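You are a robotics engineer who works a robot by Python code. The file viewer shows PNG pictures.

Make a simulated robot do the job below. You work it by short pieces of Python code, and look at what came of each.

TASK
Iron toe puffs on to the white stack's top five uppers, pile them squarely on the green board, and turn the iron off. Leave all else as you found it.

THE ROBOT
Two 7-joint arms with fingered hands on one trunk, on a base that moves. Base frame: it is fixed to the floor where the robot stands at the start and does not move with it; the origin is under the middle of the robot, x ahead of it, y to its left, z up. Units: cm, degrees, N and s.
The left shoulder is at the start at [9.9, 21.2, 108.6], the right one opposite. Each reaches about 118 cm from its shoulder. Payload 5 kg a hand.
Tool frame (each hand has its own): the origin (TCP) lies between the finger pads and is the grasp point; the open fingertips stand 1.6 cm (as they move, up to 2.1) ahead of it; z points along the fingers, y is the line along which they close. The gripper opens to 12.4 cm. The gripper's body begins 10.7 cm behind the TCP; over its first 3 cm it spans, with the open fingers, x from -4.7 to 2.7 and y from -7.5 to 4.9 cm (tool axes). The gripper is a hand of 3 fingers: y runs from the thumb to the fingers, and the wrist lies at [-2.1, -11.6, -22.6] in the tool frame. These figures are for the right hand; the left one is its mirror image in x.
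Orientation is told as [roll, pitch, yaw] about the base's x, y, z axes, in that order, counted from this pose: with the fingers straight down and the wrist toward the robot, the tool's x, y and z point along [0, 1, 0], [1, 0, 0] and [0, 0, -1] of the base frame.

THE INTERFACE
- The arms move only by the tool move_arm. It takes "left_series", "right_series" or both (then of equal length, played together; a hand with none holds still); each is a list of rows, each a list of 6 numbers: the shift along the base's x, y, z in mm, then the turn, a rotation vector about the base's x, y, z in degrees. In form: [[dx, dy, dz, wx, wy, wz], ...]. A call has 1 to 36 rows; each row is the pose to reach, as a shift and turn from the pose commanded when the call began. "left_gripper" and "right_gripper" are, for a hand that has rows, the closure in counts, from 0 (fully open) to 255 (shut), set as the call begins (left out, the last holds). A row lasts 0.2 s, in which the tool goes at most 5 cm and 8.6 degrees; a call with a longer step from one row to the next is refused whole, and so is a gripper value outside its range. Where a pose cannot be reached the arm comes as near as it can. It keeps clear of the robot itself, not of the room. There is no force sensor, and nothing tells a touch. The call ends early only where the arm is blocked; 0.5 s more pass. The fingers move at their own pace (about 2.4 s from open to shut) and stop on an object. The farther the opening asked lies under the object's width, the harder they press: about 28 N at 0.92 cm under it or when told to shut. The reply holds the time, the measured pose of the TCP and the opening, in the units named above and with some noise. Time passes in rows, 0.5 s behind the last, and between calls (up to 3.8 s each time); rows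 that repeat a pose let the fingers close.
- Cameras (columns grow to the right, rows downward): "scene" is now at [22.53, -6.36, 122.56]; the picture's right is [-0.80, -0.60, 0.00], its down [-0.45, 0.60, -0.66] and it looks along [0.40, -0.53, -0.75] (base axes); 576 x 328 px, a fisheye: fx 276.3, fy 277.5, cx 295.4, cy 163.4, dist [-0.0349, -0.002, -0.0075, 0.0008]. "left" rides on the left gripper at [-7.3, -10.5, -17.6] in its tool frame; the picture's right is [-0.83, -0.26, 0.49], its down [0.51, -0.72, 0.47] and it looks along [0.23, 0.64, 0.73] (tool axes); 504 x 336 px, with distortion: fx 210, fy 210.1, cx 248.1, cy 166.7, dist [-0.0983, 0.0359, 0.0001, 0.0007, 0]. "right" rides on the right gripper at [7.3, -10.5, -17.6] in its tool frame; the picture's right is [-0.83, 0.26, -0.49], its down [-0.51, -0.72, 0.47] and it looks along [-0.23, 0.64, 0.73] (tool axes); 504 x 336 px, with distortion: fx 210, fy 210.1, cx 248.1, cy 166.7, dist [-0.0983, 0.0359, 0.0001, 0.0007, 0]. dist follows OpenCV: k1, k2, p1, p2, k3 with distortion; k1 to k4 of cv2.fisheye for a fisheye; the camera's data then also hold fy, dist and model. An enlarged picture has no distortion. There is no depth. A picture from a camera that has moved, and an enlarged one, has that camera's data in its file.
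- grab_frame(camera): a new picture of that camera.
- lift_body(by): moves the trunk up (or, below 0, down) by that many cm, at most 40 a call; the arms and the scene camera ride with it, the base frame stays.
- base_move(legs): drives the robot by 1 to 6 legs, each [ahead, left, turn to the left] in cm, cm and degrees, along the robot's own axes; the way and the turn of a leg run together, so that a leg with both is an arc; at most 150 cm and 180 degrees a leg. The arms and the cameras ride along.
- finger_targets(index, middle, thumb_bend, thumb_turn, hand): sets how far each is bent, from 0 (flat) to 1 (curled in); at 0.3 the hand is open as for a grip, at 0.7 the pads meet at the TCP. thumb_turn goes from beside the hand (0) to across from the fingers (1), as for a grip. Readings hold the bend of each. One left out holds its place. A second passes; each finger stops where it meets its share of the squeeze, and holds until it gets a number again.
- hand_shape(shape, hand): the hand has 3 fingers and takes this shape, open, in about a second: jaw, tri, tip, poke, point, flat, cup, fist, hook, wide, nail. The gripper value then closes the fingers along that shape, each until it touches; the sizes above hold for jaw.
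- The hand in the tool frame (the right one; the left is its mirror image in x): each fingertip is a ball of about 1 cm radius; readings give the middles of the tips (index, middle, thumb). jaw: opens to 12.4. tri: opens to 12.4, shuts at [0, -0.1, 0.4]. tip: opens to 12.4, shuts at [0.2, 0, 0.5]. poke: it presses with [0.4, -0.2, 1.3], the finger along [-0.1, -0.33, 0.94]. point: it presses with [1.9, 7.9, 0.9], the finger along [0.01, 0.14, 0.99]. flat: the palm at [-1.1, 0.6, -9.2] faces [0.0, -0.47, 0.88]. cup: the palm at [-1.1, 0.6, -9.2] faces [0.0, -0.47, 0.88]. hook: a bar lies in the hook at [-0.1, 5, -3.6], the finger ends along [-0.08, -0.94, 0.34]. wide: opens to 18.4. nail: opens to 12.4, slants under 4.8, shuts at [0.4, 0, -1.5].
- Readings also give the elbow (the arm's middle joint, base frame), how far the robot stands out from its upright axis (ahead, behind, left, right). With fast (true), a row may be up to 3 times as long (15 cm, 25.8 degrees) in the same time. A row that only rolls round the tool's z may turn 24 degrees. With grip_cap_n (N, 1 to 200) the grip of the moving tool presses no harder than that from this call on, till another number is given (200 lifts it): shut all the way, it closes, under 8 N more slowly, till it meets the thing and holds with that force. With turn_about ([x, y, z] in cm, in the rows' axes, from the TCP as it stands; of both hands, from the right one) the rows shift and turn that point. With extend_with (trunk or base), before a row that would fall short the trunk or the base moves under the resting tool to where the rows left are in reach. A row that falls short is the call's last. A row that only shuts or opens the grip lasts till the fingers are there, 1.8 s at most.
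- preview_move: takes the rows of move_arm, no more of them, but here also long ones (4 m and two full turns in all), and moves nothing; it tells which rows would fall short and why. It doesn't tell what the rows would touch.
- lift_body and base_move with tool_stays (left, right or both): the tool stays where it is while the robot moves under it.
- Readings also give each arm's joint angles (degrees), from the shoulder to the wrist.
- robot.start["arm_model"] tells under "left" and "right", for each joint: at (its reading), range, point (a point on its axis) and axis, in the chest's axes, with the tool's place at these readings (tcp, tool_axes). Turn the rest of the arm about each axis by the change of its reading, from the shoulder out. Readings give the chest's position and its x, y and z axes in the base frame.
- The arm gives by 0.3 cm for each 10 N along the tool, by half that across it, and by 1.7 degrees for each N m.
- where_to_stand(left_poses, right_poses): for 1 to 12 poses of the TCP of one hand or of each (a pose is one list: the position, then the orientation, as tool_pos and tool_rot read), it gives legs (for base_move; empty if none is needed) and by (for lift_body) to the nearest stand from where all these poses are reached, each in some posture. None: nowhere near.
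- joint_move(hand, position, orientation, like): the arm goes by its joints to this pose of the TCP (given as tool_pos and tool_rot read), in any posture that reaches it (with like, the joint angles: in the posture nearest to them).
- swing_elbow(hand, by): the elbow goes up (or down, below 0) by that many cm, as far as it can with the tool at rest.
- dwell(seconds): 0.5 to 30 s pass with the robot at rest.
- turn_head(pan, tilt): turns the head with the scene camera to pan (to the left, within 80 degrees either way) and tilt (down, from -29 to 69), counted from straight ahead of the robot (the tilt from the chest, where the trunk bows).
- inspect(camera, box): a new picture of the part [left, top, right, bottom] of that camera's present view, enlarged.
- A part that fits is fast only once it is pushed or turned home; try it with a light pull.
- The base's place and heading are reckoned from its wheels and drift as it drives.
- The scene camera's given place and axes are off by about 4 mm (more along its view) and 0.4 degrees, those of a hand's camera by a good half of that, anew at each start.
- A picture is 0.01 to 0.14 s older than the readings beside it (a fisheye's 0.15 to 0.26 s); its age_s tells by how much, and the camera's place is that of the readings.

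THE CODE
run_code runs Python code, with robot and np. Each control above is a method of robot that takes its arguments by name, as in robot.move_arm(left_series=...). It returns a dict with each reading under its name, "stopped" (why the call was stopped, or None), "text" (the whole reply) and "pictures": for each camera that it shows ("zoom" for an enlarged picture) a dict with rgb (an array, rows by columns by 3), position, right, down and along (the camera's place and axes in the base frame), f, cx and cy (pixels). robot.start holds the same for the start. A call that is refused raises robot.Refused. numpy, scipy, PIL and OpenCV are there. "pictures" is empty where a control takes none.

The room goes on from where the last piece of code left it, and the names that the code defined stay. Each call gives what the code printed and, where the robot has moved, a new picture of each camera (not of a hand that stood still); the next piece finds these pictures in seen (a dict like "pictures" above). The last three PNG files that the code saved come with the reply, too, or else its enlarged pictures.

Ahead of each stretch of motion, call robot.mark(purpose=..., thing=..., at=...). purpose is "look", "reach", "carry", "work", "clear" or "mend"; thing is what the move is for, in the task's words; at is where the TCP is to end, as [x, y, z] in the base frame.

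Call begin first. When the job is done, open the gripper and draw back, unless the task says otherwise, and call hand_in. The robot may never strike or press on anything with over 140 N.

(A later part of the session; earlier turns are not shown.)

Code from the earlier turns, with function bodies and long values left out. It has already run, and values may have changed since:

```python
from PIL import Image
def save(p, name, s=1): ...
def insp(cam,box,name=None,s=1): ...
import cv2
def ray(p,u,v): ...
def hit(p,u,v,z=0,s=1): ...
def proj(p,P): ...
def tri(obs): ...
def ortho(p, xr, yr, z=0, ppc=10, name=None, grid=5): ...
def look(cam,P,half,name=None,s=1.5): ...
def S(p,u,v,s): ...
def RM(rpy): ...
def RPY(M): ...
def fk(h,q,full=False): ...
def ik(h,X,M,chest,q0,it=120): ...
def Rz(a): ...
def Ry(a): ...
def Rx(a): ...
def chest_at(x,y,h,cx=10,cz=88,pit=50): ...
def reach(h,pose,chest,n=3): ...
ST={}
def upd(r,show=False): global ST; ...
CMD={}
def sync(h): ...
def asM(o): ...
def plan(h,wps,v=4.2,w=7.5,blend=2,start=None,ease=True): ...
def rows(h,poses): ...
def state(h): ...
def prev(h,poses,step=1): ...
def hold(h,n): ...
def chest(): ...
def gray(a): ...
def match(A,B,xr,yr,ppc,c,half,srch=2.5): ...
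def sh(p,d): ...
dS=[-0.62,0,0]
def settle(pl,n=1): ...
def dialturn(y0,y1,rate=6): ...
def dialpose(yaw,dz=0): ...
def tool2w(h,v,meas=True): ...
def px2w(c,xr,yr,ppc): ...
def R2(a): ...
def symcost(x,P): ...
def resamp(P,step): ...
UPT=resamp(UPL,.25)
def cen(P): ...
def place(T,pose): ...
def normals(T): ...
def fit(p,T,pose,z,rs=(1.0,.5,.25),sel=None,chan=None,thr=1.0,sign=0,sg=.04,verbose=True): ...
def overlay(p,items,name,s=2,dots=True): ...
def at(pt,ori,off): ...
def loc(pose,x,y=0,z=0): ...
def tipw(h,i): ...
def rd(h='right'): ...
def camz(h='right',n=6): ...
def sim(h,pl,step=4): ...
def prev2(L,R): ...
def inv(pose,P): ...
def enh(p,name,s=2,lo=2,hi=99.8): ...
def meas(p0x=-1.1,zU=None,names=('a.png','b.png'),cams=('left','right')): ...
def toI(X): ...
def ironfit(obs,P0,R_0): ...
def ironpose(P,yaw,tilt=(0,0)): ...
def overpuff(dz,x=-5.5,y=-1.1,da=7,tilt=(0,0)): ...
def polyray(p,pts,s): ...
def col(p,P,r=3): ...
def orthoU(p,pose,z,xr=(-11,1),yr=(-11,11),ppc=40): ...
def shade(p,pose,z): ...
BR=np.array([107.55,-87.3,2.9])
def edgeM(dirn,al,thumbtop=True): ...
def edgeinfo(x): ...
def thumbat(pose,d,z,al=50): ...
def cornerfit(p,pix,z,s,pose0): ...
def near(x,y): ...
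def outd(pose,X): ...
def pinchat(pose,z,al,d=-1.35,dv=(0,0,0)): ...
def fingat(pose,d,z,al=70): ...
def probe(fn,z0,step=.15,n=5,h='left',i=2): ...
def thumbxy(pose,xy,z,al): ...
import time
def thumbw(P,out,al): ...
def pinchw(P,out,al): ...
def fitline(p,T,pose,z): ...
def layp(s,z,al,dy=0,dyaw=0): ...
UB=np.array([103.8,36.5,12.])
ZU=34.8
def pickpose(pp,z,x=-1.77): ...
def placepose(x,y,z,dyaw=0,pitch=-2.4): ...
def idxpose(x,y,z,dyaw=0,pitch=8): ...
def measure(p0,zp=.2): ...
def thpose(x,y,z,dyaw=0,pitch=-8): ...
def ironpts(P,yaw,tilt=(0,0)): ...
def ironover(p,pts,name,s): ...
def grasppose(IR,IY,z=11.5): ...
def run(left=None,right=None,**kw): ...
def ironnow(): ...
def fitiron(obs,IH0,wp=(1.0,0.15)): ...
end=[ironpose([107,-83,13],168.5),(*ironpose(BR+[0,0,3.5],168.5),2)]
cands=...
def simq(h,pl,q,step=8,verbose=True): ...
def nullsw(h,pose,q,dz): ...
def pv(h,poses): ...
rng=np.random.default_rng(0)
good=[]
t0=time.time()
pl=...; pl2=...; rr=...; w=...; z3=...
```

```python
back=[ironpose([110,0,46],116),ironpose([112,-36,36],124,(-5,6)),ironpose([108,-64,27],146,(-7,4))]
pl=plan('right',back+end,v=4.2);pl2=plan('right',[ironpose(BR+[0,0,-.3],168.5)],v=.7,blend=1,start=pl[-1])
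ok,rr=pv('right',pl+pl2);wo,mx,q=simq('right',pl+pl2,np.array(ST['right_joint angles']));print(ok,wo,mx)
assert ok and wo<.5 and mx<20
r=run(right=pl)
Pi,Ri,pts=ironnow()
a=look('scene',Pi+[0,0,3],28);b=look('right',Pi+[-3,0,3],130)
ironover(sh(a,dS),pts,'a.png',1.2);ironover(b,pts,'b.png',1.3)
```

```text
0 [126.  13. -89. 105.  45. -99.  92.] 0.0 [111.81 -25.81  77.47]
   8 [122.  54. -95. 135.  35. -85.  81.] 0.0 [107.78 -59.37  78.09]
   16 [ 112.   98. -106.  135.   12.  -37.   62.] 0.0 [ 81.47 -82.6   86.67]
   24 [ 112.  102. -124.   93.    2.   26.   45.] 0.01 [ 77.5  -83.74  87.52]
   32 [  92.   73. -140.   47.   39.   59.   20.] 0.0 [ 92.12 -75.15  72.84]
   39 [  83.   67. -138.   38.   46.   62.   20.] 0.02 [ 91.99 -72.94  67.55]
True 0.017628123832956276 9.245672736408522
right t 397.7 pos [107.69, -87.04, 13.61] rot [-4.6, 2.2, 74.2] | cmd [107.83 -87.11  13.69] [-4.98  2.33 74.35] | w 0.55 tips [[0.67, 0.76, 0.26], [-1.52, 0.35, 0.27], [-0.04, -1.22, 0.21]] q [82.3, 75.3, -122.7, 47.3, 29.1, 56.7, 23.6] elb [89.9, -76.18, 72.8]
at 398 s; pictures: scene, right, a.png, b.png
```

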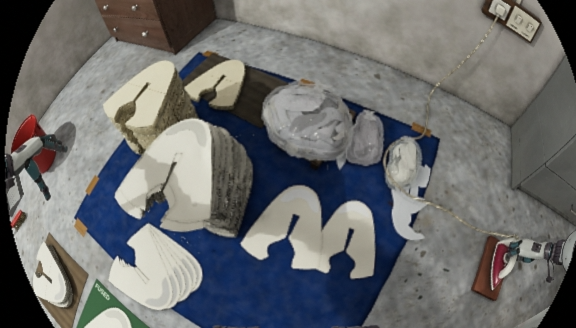

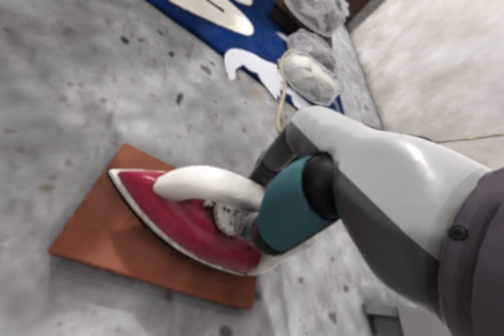

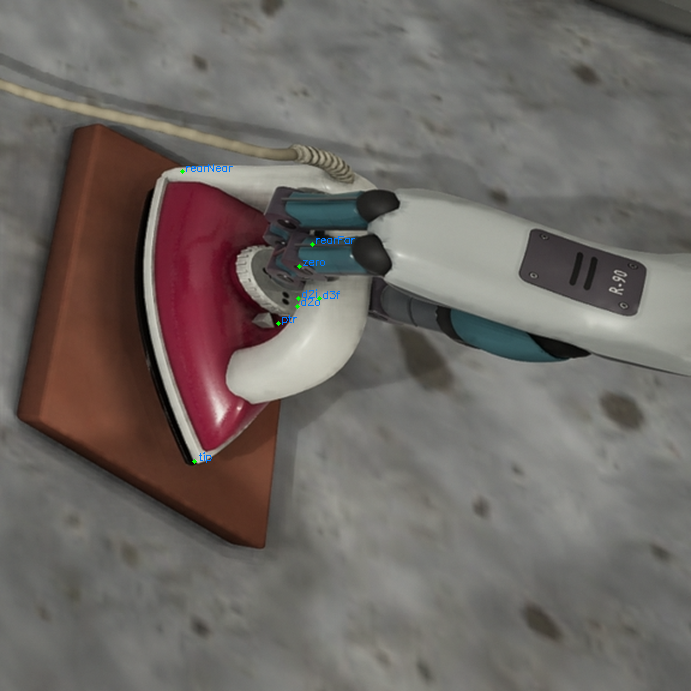

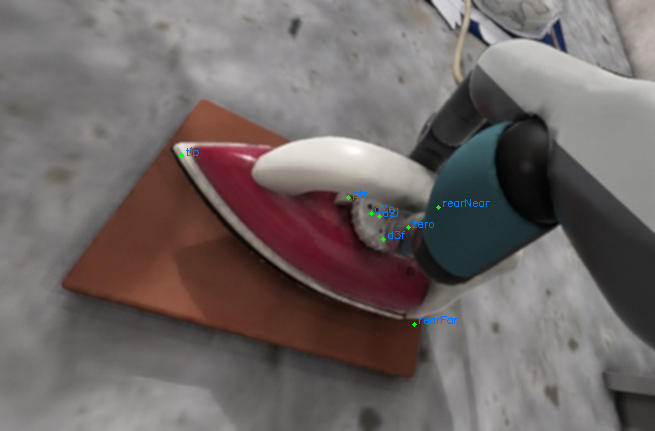

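```python
dn_=ironpose(BR+[0,-.35,-.25],168.5)
r=run(right=plan('right',[dn_],v=.9,blend=1))
robot.mark(purpose="clear",thing="iron",at=[104,-85,26])
r=run(right=[dn_],rg=85)
P0,M0=CMD['right']
print(ST['right_gripper_width'])
assert ST['right_gripper_width']>6
r=run(right=plan('right',[(P0+[0,0,9],M0),(P0+[-6,2,15],RM([0,0,65]))],v=3.5,blend=1))
a=look('scene',[107.6,-87.4,8],26);ironover(sh(a,dS),ironpts(BR,168.5),'a.png',1.2)
bg=insp('scene',[345,105,445,205],'b.png',1.3)
print(z3['position'] if isinstance(z3,dict) else type(z3))
```

```text
right t 399.3 pos [107.77, -87.31, 10.46] rot [-5.0, 2.0, 74.2] | cmd [107.83 -87.46   9.94] [-4.98  2.33 74.35] | w 0.62 tips [[0.76, 0.66, 0.26], [-1.52, 0.35, 0.27], [-0.04, -1.22, 0.21]] q [75.8, 69.6, -120.8, 38.4, 33.6, 60.4, 23.2] elb [89.96, -74.63, 68.21]
right t 401.6 pos [107.76, -87.32, 9.7] rot [-4.9, 2.0, 74.1] | cmd [107.83 -87.46   9.94] [-4.98  2.33 74.35] | w 8.39 tips [[0.88, 5.07, 0.48], [-1.47, 4.99, 0.54], [0.03, -5.29, 0.44]] q [74.8, 68.6, -120.6, 36.7, 34.2, 60.9, 23.4] elb [90.21, -74.16, 67.71]
8.39
right t 403.6 pos [101.76, -85.21, 24.81] rot [-0.2, -0.3, 64.7] | cmd [101.83 -85.46  24.94] [ 0.  0. 65.] | w 8.39 tips [[0.88, 5.07, 0.48], [-1.47, 4.99, 0.54], [0.03, -5.29, 0.44]] q [87.7, 95.3, -116.5, 73.2, 17.4, 47.9, 33.9] elb [82.85, -82.14, 85.96]
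<class 'float'>
at 404 s; pictures: scene, right, a.png, b.png
```

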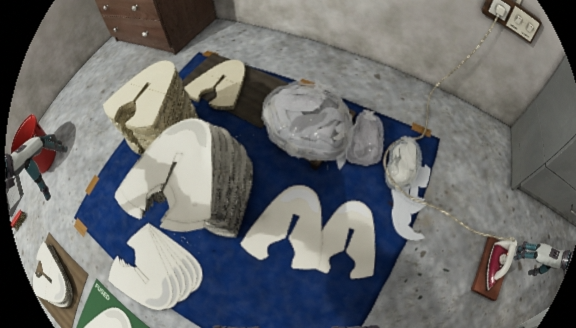

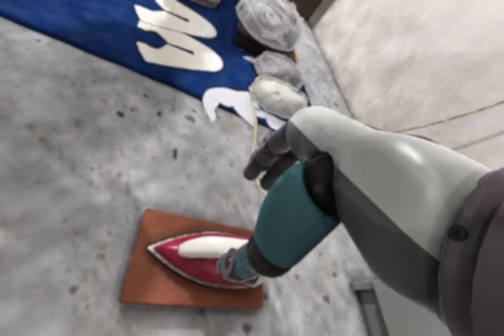

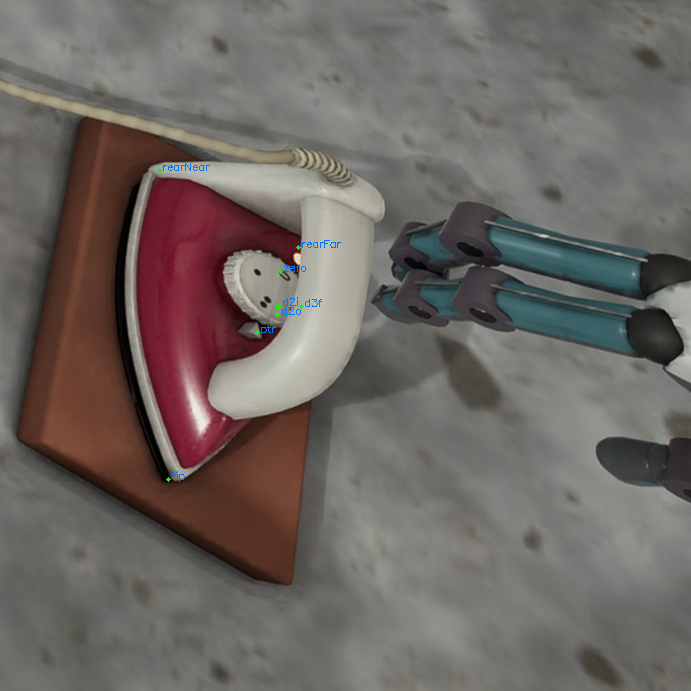

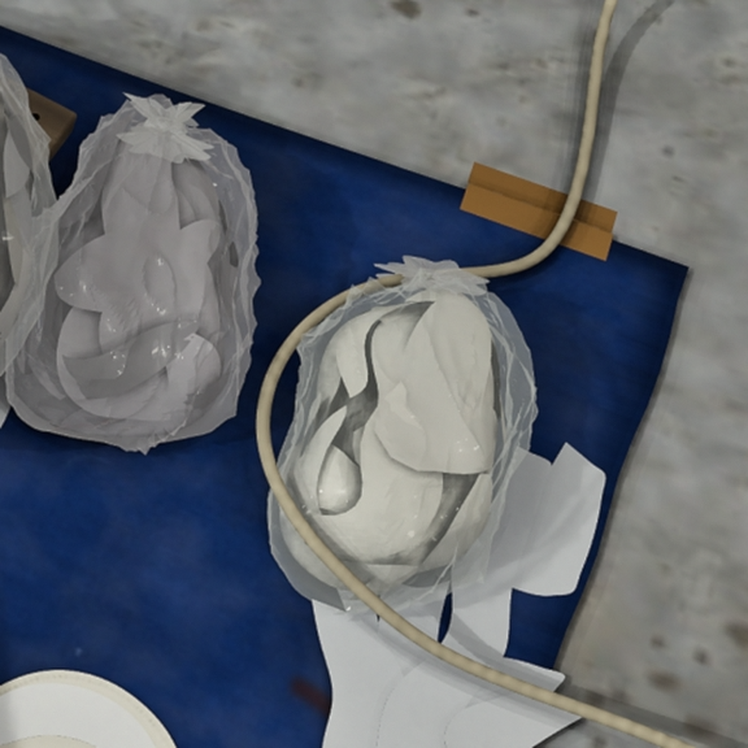

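```python
import json,glob
def loadp(f):
    d=json.load(open(f));d['rgb']=np.array(Image.open(f.replace('.json','.png')).convert('RGB'));return d
fs=sorted(glob.glob('pics/*_scene.json'))
cur=robot.grab_frame(camera='scene')['pictures']['scene']
same=[]
for f in fs:
    d=json.load(open(f))
    if np.linalg.norm(np.array(d['position'])-cur['position'])<1 and np.linalg.norm(np.array(d['along'])-cur['along'])<.02: same.append(f)
print(len(same),same[:3],same[-1])
ims=[loadp(same[0])['rgb'],loadp(same[len(same)//2])['rgb'],cur['rgb']]
Image.fromarray(np.concatenate([cv2.resize(np.ascontiguousarray(i[100:250,340:450]).astype(np.uint8),None,fx=4,fy=4,interpolation=cv2.INTER_CUBIC) for i in ims],1)).save('b.png')
d=look('scene',[107.5,-87.4,8.4],9);ortho(sh(d,dS),(103,112),(-92,-83),8.42,70,'a.png',grid=1)
```

```text
189 ['pics/059_scene.json', 'pics/060_scene.json', 'pics/066_scene.json'] pics/875_scene.json
at 404 s; pictures: b.png, a.png
```

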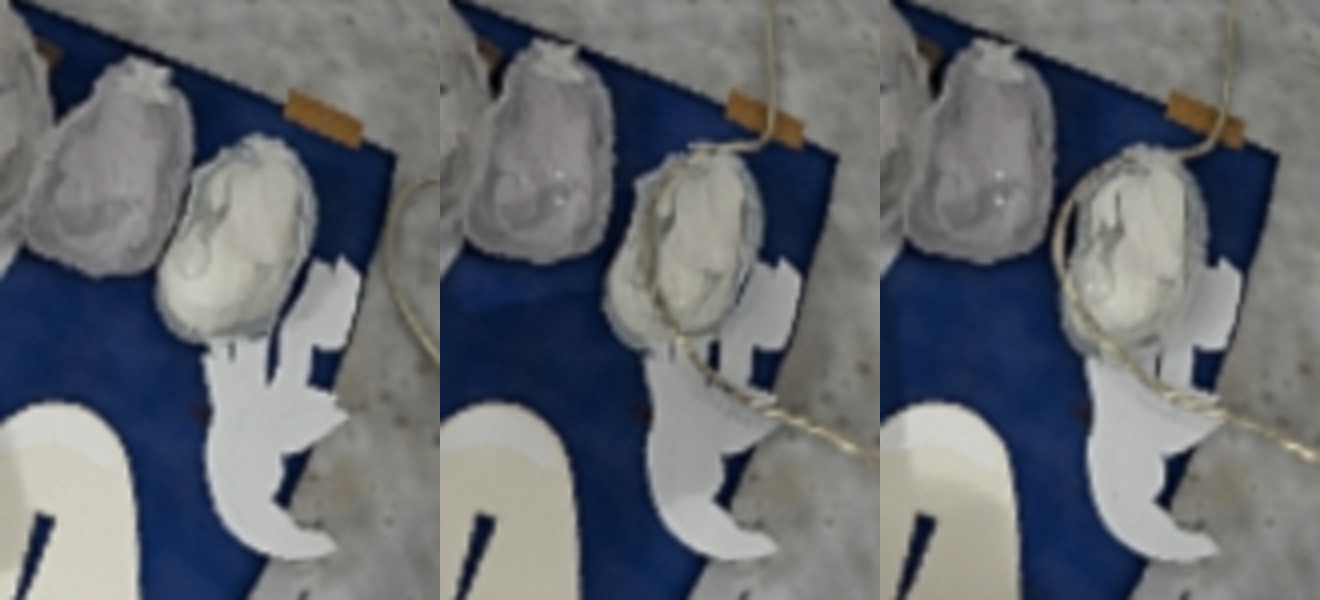

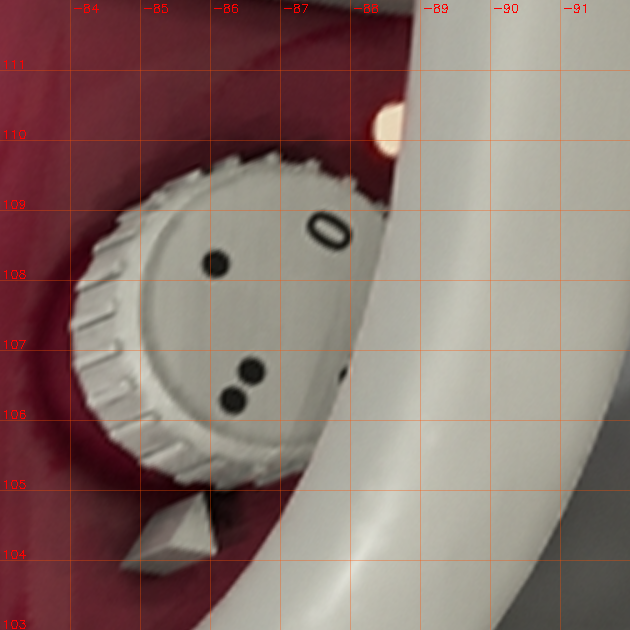

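```python
import linecache
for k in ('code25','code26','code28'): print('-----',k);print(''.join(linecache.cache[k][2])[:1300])
DC=np.array([107.6,-87.1,8.6])
for y0,y1 in ((70,89),(60,79),(-108,-89)):
    pl=plan('right',[dialpose(y0,13),dialpose(y0,5.5),dialpose(y0)+(2,)],v=3)+dialturn(y0,y1)
    print(y0,pv('right',pl)[0],simq('right',pl,np.array(ST['right_joint angles']),verbose=False))
```

```text
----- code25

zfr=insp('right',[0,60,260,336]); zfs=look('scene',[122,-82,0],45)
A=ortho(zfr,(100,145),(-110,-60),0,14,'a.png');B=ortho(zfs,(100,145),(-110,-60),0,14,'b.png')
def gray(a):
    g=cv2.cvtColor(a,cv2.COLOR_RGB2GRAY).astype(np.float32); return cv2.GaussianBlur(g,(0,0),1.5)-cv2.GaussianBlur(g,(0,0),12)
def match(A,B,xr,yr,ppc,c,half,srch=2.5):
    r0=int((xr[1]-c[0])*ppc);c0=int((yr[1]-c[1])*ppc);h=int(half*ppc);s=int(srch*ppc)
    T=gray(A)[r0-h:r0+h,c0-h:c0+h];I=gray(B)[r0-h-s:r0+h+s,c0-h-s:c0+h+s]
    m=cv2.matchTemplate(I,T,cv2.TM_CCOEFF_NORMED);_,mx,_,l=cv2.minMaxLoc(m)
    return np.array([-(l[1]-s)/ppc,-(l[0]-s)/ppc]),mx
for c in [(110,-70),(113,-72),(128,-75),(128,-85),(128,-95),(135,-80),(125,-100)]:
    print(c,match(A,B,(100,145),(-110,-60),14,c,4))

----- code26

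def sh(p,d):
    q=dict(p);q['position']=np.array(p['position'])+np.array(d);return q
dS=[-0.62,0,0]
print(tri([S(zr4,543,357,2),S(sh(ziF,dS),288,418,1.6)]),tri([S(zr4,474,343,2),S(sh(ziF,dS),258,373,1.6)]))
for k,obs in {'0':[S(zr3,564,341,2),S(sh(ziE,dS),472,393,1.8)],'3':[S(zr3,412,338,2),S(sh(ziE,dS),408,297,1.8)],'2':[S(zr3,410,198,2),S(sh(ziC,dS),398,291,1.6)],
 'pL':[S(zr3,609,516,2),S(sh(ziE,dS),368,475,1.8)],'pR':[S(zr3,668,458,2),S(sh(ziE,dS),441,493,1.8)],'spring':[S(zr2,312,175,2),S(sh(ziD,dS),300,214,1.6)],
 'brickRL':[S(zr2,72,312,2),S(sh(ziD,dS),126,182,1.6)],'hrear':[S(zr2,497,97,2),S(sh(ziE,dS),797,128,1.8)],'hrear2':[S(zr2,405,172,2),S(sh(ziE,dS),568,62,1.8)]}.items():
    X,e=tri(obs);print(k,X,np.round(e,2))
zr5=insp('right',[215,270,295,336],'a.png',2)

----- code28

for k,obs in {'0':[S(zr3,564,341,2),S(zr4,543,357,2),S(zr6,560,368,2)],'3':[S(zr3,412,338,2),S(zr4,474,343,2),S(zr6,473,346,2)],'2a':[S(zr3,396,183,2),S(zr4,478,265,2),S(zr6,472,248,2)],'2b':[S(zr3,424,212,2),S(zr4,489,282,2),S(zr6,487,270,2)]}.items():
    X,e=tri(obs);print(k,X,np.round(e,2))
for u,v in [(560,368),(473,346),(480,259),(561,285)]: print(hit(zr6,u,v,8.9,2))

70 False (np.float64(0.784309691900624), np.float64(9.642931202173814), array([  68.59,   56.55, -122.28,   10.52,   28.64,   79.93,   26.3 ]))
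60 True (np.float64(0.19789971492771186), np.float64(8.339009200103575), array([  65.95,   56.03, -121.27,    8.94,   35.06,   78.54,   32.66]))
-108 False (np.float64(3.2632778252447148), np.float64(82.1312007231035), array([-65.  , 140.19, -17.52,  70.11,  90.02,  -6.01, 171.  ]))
at 404 s; pictures: scene
```

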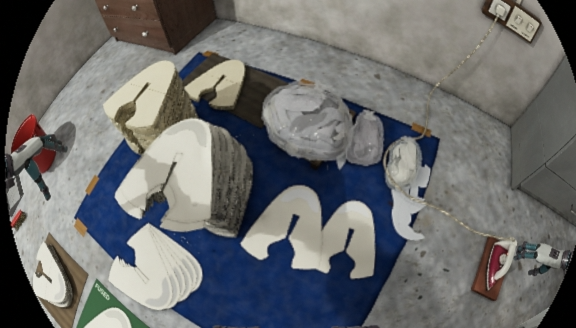

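```python
robot.mark(purpose="mend",thing="iron's dial",at=[107.6,-87.1,9.1])
r=upd(robot.finger_targets(index=.47,middle=.12,thumb_bend=.47,hand='right'))
print(ST['right_fingertips'],ST['right_bend'])
def dialpose(yaw,dz=0):
    M=RM([0,0,yaw]); return (DC-M@np.array([0.5,-0.1,0.5])+[0,0,dz],M)
pl=plan('right',[dialpose(53,12),dialpose(53,5.5),dialpose(53)+(1.8,)],v=3)
ok,rr=pv('right',pl+dialturn(53,72));print(ok)
assert ok
r=run(right=pl)
print(tipw('right',0),tipw('right',2),tipw('right',1))
b=look('right',DC,60,'b.png',1.5)
a=look('scene',[107,-87,10],18,'a.png',1.3)
```

```text
[[0.92, 4.47, 0.49], [-1.49, 10.0, -0.36], [0.11, -4.67, 0.38]] [0.47, 0.17, 0.45, 0.99]
True
right t 407.3 pos [107.87, -87.06, 9.55] rot [-0.1, -1.9, 52.8] | cmd [108.06 -87.32   9.1 ] [ 0.  0. 53.] | w 7.67 tips [[0.92, 4.47, 0.49], [-1.55, 11.25, -0.81], [0.12, -4.64, 0.39]] q [71.1, 68.2, -119.5, 37.0, 47.6, 59.5, 35.3] elb [89.04, -74.39, 66.88]
[109.85 -82.93   9.21] [104.98 -90.67   9.01] [115.89 -79.06  10.74]
at 407 s; pictures: scene, right, b.png, a.png
```

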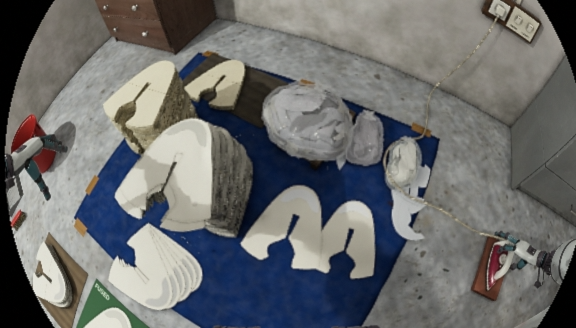

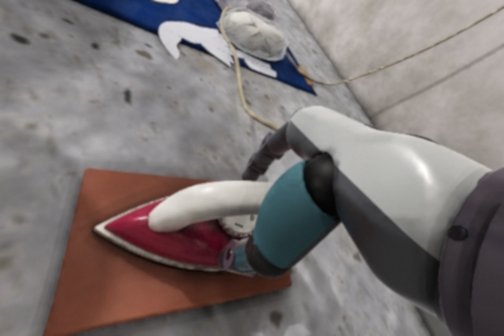

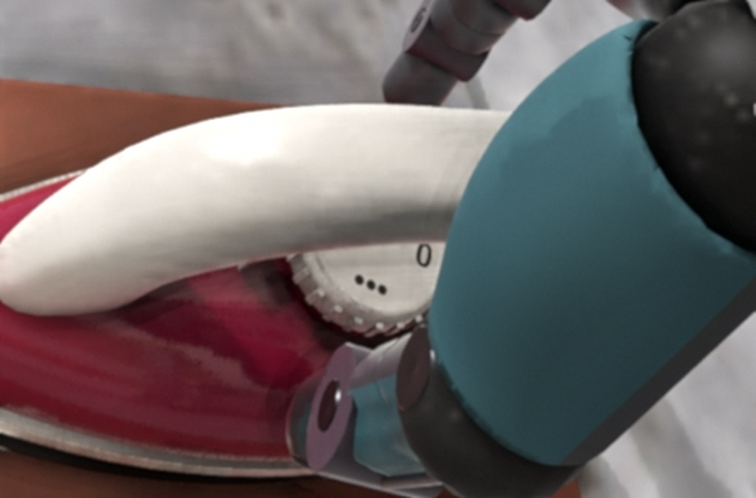

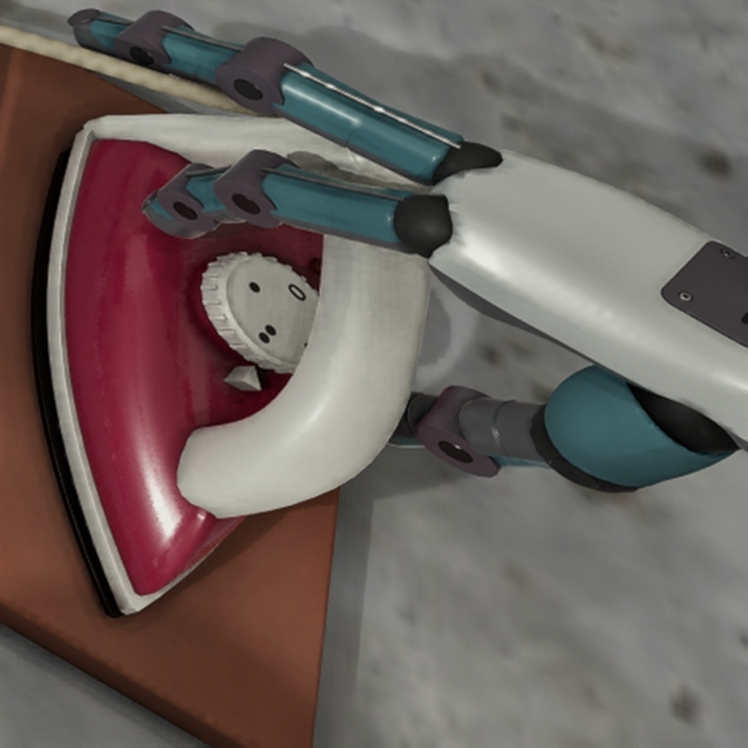

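```python
pl=[dialpose(55,.3),dialpose(59,.3),dialpose(62,.1),dialpose(62)]
ok,rr=pv('right',pl+dialturn(62,80));print(ok)
r=run(right=pl)
print(tipw('right',0),tipw('right',2),tipw('right',1))
a=look('scene',[107,-87,10],18,'a.png',1.3)
```

```text
True
right t 408.5 pos [108.16, -86.91, 9.68] rot [-0.5, -2.0, 61.2] | cmd [108.09 -87.25   9.1 ] [ 0.  0. 62.] | w 7.67 tips [[0.92, 4.47, 0.49], [-1.72, 11.32, -0.86], [0.12, -4.64, 0.39]] q [70.5, 65.4, -120.3, 30.5, 43.1, 65.2, 34.1] elb [88.88, -73.1, 64.72]
[109.52 -82.54   9.34] [105.83 -90.91   9.13] [115.1  -77.85  10.95]
at 409 s; pictures: scene, right, a.png
```

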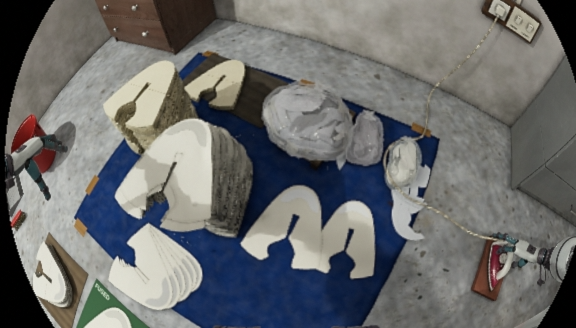

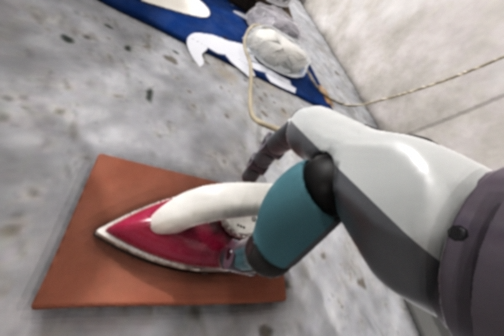

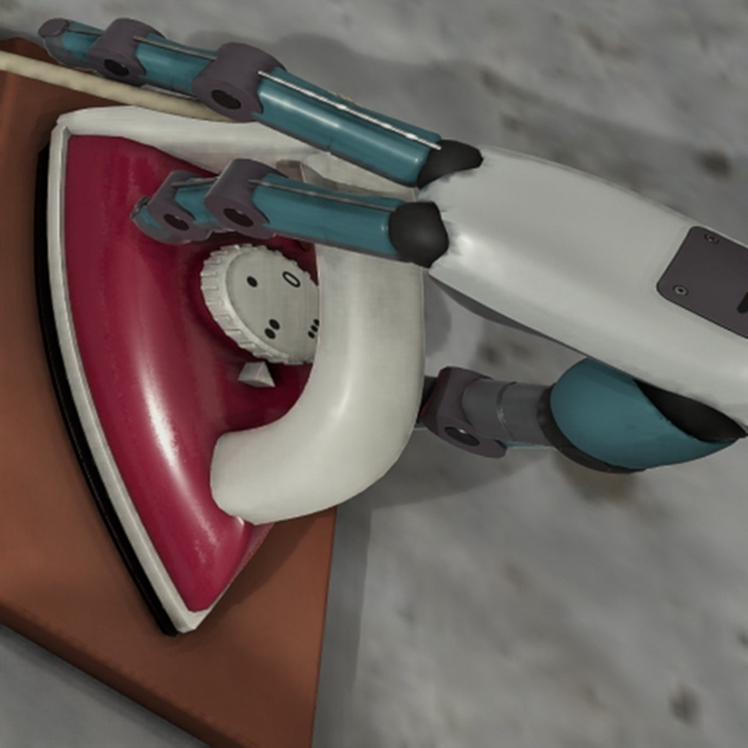

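```python
r=upd(robot.finger_targets(middle=0.0,hand='right'))
state('right');print(ST['right_bend'],tipw('right',0),tipw('right',2),tipw('right',1))
a=look('scene',[109,-86,12],16,'a.png',1.3)
d=look('scene',[107.5,-87.4,8.4],9);ortho(sh(d,dS),(103,112),(-92,-83),8.42,70,'b.png',grid=1)
```

```text
right t 409.7 pos [107.98, -87.07, 9.41] rot [-0.4, -1.5, 61.3] | cmd [108.09 -87.25   9.1 ] [ 0.  0. 62.] | w 7.72 tips [[0.92, 4.47, 0.49], [-1.58, 13.31, -2.62], [0.09, -4.66, 0.49]] q [70.5, 65.4, -120.4, 30.5, 42.9, 64.9, 34.0] elb [89.41, -73.17, 64.63]
[0.47, 0.0, 0.39, 0.99] [109.33 -82.7    9.03] [105.67 -91.1    8.8 ] [115.71 -76.21  12.39]
at 410 s; pictures: scene, a.png, b.png
```

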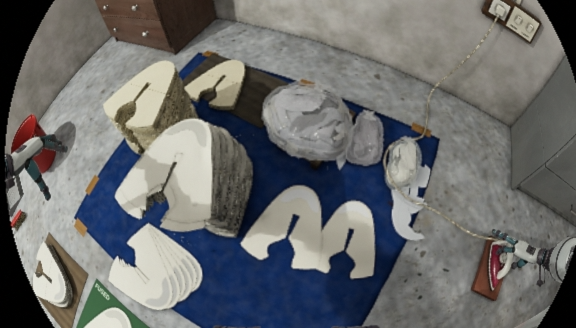

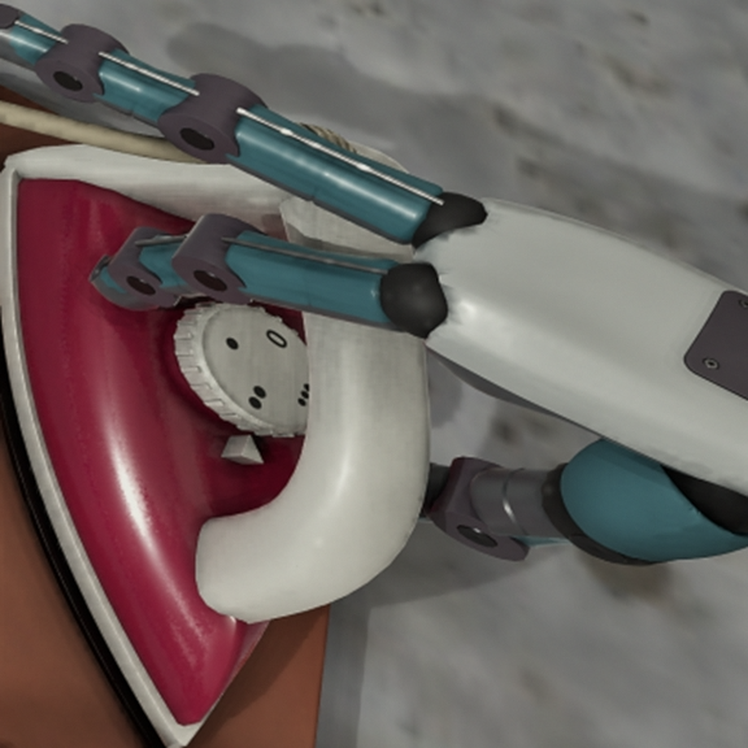

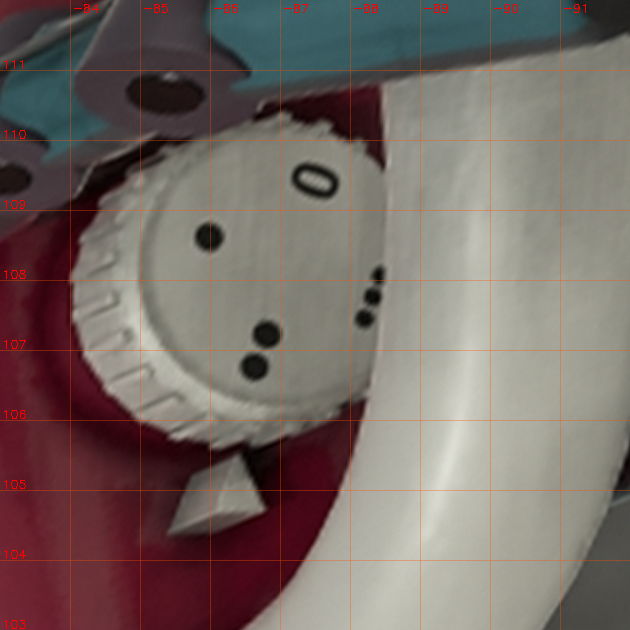

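```python
DC=np.array([108.2,-87.1,8.55])
def dialpose(yaw,dz=0,roll=-14):
    M=RM([roll,0,yaw]); return (DC-M@np.array([0.5,-0.1,0.5])+[0,0,dz],M)
pl=plan('right',[dialpose(63,1.0,-3),dialpose(68,0.8),(*dialpose(68),.5)],v=1,w=5,blend=1)
ok,rr=pv('right',pl+dialturn(68,88));print(ok);assert ok
r=run(right=pl)
print(ST['right_bend'],tipw('right',0),tipw('right',2),tipw('right',1))
a=look('scene',[108,-86,11],18,'a.png',1.3)
d=look('scene',[107.5,-87.4,8.4],9);ortho(sh(d,dS),(103,112),(-92,-83),8.42,70,'b.png',grid=1)
```

```text
True
right t 411.4 pos [108.34, -86.89, 9.06] rot [-13.7, -0.5, 67.5] | cmd [108.58 -87.14   9.16] [-14.   0.  68.] | w 7.72 tips [[0.92, 4.47, 0.49], [-1.66, 13.17, -2.45], [0.09, -4.66, 0.49]] q [70.1, 70.8, -114.6, 43.7, 47.3, 55.2, 11.5] elb [88.75, -75.54, 68.29]
[0.47, 0.0, 0.39, 0.99] [109.33 -82.46   8.41] [106.58 -91.2    8.52] [114.32 -75.14  11.95]
at 412 s; pictures: scene, right, a.png, b.png
```

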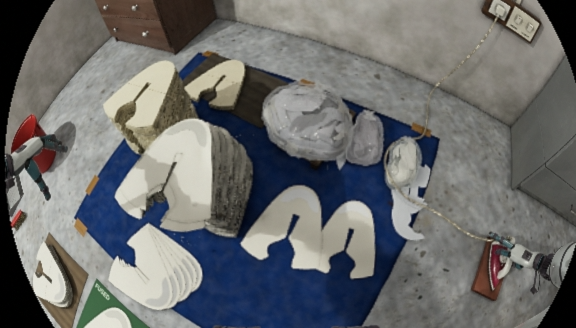

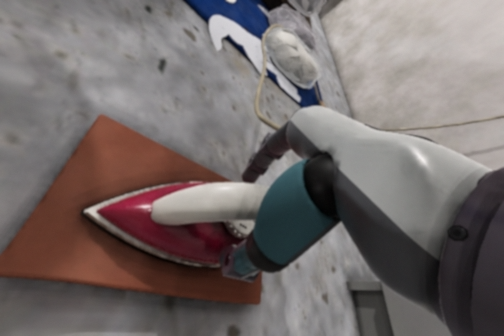

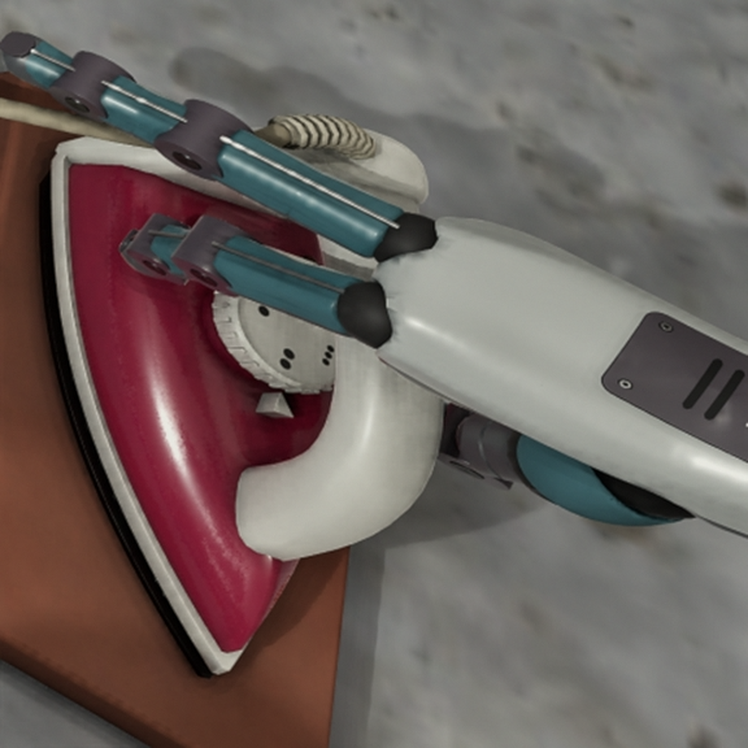

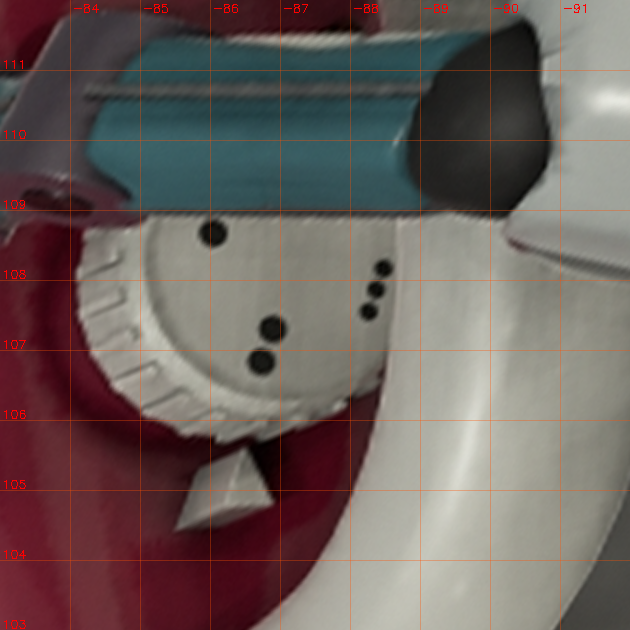

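```python
DC=np.array([108.5,-87.42,8.6])
r=run(right=[dialpose(68)],quiet=True)
r=upd(robot.finger_targets(index=0.61,thumb_bend=0.61,hand='right'));print(ST['right_fingertips'],ST['right_bend'])
r=run(right=[dialpose(68)]+dialturn(68,87,4))
d=look('scene',[107.8,-87.2,8.4],9);ortho(sh(d,dS),(103,112),(-92,-83),8.42,70,'b.png',grid=1)
a=look('scene',[106,-86,8],20,'a.png',1.3)
```

```text
[[0.89, 2.71, 0.6], [-1.37, 13.33, -2.68], [0.47, -3.1, 0.45]] [0.58, 0.0, 0.6, 0.98]
right t 415.0 pos [108.68, -87.17, 9.27] rot [-13.7, -0.2, 86.5] | cmd [108.87 -87.34   9.21] [-14.   0.  87.] | w 4.23 tips [[0.87, 2.94, 0.66], [-1.48, 13.07, -2.4], [0.66, -2.65, 0.45]] q [69.3, 64.7, -117.2, 28.4, 36.1, 68.7, 9.5] elb [88.95, -72.83, 63.88]
at 415 s; pictures: scene, right, b.png, a.png
```

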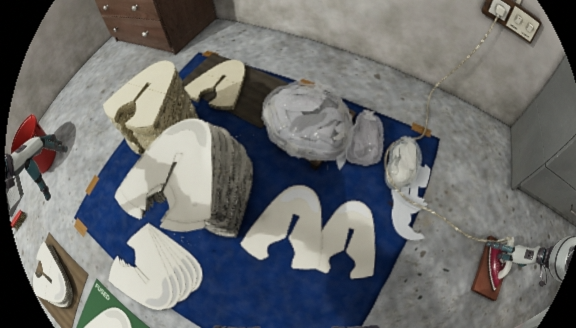

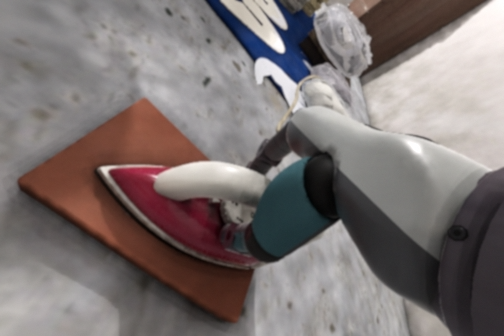

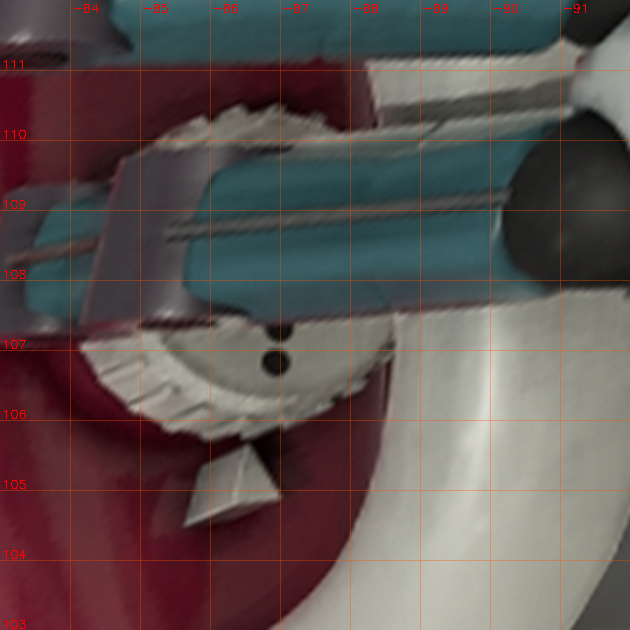

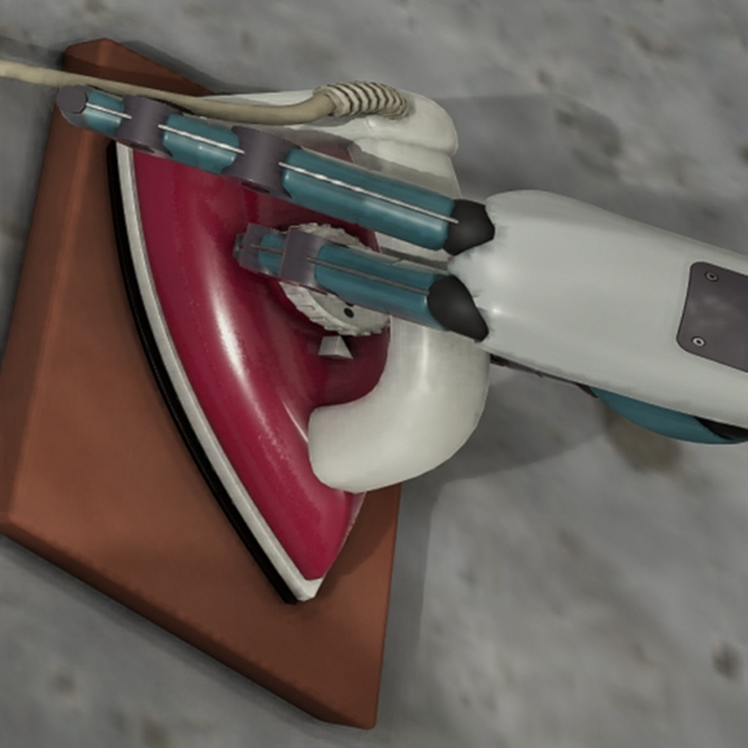

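```python
aa=sh(a,dS);t=hit(aa,295,602,2.95,1.3);print(t)
c=np.array([108.3,-87.05]);v=t[:2]-c;print('heading',np.degrees(np.arctan2(v[1],v[0]))%360)
b=look('right',[108.3,-87,8.4],40,'b.png',1.6)
ortho(b,(103,112),(-92,-83),8.42,70,'a.png',grid=1)
```

```text
[ 95.3  -88.7    2.95]
heading 187.22703068107074
at 415 s; pictures: b.png, a.png
```

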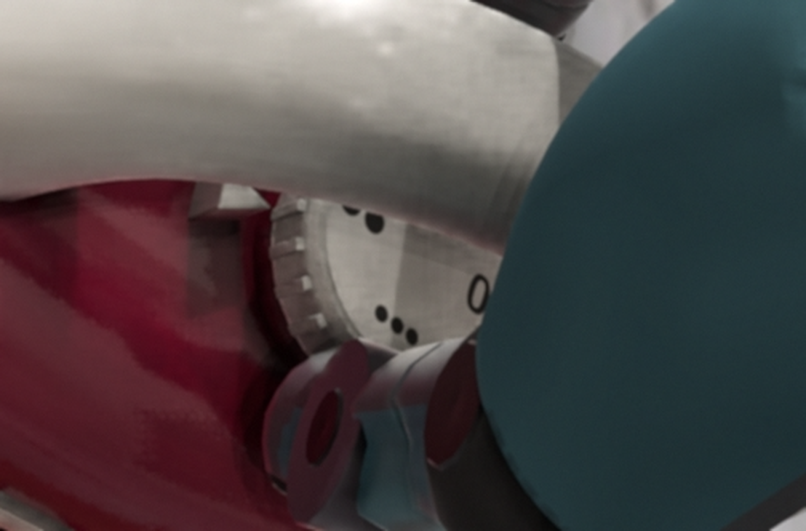

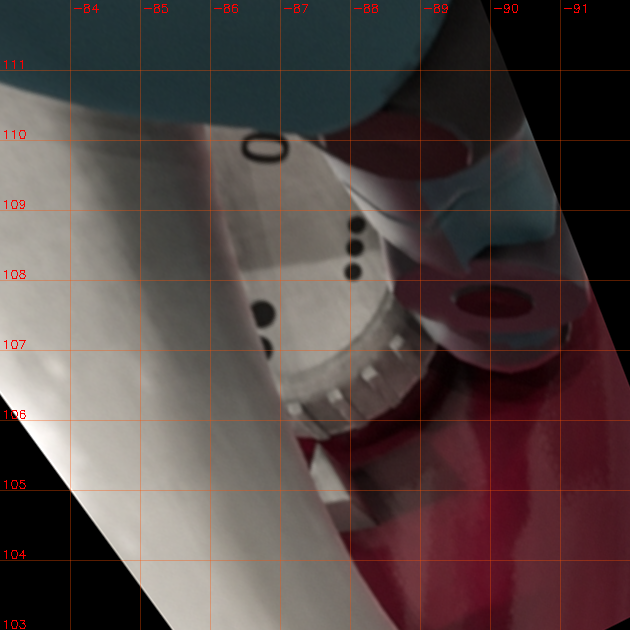

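```python
pl=dialturn(87,97,3);ok,rr=pv('right',pl);print(ok)
if ok: r=run(right=pl)
y=97 if ok else 87
robot.mark(purpose="clear",thing="iron's dial",at=[100,-85,24])
r=upd(robot.finger_targets(index=0.46,thumb_bend=0.45,hand='right'))
r=run(right=plan('right',[dialpose(y,3),dialpose(y-3,9),([102,-85,25],[0,0,70])],v=3))
d=look('scene',[107.8,-87.2,8.4],9);ortho(sh(d,dS),(103,112),(-92,-83),8.42,70,'b.png',grid=1)
a=look('scene',[106,-86,6],20,'a.png',1.3)
```

```text
True
right t 416.7 pos [108.61, -87.09, 9.08] rot [-13.8, -0.2, 96.9] | cmd [108.85 -87.28   9.21] [-14.   0.  97.] | w 4.23 tips [[0.87, 2.94, 0.66], [-1.48, 13.07, -2.4], [0.66, -2.65, 0.45]] q [65.4, 57.8, -116.3, 12.8, 31.7, 79.0, 8.5] elb [87.83, -70.1, 58.94]
right t 419.7 pos [101.83, -84.74, 24.93] rot [0.0, -0.3, 69.9] | cmd [102. -85.  25.] [ 0.  0. 70.] | w 10.06 tips [[0.77, 4.72, 0.51], [-1.48, 13.07, -2.4], [0.1, -6.83, 0.31]] q [85.9, 94.6, -113.8, 72.3, 12.9, 49.8, 33.9] elb [83.14, -81.95, 85.7]
at 420 s; pictures: scene, right, b.png, a.png
```

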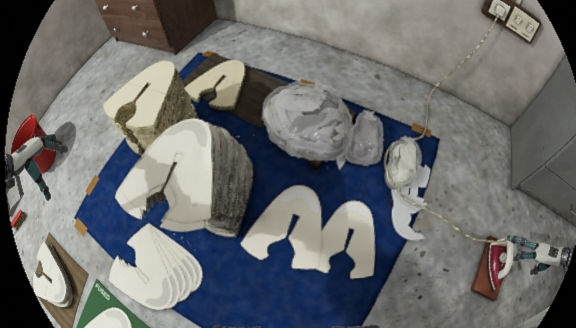

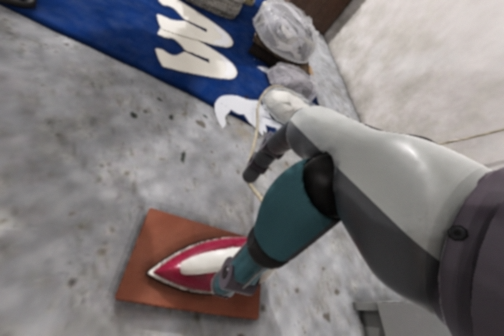

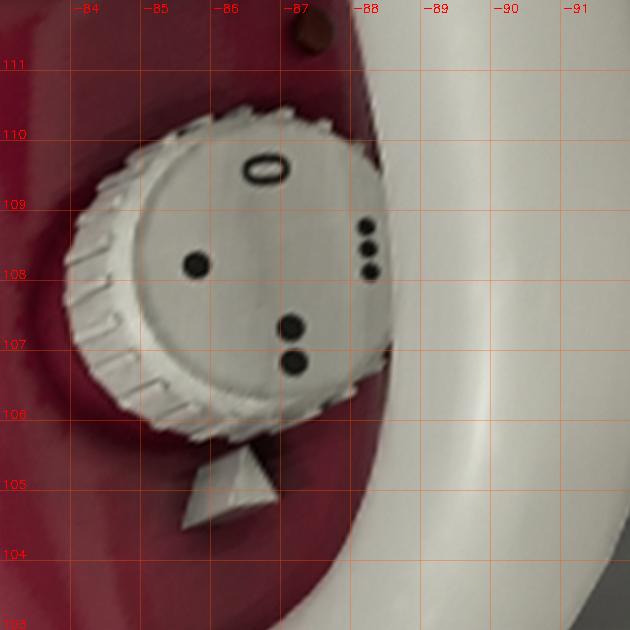

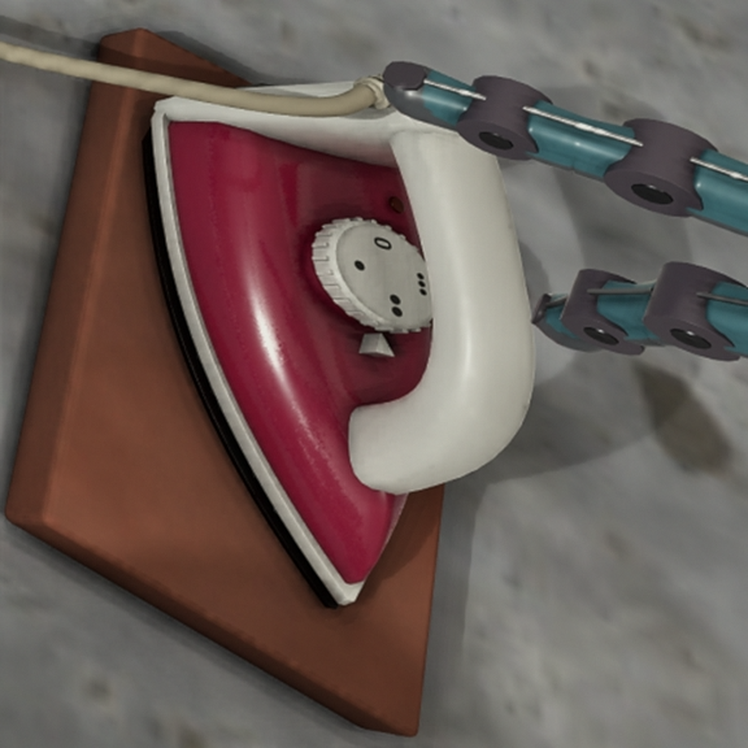

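```python
IR=np.array([108.3,-87.0,2.9]);IY=187.3
U=np.array([105.3,34.25,9.0])
F2=np.array([0.37,2.25,0.5])
def fingw(pose,x,z,al=35,y=0.35,dyaw=1): return at(loc(pose,x,y,z),RM([0,90-al,pose[2]+dyaw]),F2)
r=upd(robot.hand_shape(shape='nail',hand='right'))
L=plan('left',[([92,48,54],[0,25,15]),fingw(U,6,44,40),(*fingw(U,2.5,33.0),2.5),(*fingw(U,1.0,32.5),1)],v=4.2)
R=plan('right',[([80,-82,22],[0,0,45]),([52,-82,15],[0,0,22])],v=4.2)
print(pv('left',L)[0],pv('right',R)[0]);simq('left',L,np.array(ST['left_joint angles']),4)
robot.mark(purpose="reach",thing="second upper",at=list(map(float,fingw(U,-1.6,35.4)[0])))
r=run(left=L,right=R,lg=205,rg=170,grip_cap_n=8)
print(tipw('left',0),tipw('left',1),tipw('left',2))
ps=look('scene',loc(U,-3,0,ZU),30,'a.png',1.2)
pL=look('left',loc(U,-4,0,ZU),85);uL=fit(pL,UPT,U,ZU,rs=(.6,.3,.15),sel=(UPT[:,0]>-14)&(UPT[:,1]>-4));overlay(pL,[(UPT,uL,ZU),(UPT,UB,34.0)],'b.png',1.5)
```

```text
True True
   0 [103. 110. -84. 114.  88. -25.   3.] 0.0 [22.04 40.29 94.05]
   4 [104.  91. -69. 111.  80. -58.  17.] 0.0 [33.71 47.08 86.1 ]
   8 [111.  65. -67.  97.  77. -85.  21.] 0.0 [53.12 48.91 77.74]
   12 [116.  40. -73.  72.  77. -98.  18.] 0.0 [72.38 42.05 73.34]
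   16 [112.  35. -76.  63.  76. -96.  15.] 0.0 [75.14 38.89 69.6 ]
   20 [109.  36. -77.  64.  76. -94.  15.] 0.0 [73.8  39.04 68.02]
left t 425.5 pos [105.47, 34.15, 34.48] rot [0.3, 54.7, 10.1] | cmd [105.43  34.23  34.63] [-0. 55. 10.] | w 2.25 tips [[-0.85, 2.17, 0.5], [1.6, 2.11, 0.48], [0.07, -2.34, 0.42]] q [109.6, 35.7, -78.1, 64.4, 76.5, -93.8, 15.3] elb [73.83, 39.27, 67.99]
right t 425.5 pos [51.88, -81.9, 14.74] rot [0.2, -0.2, 21.7] | cmd [ 52. -82.  15.] [ 0.  0. 22.] | w 4.11 tips [[0.32, 3.07, -1.51], [-1.33, -0.47, -5.7], [0.3, -3.15, -1.58]] q [32.0, 65.5, -127.1, 80.6, 105.2, 89.3, -9.4] elb [75.22, -79.18, 65.05]
[106.45  33.46  32.42] [106.01  35.87  32.49] [103.79  33.92  36.15]
fit [105.7   34.17  10.04] n 114 / 116 inl 90 med 0.019
at 425 s; pictures: scene, right, left, a.png, b.png
```

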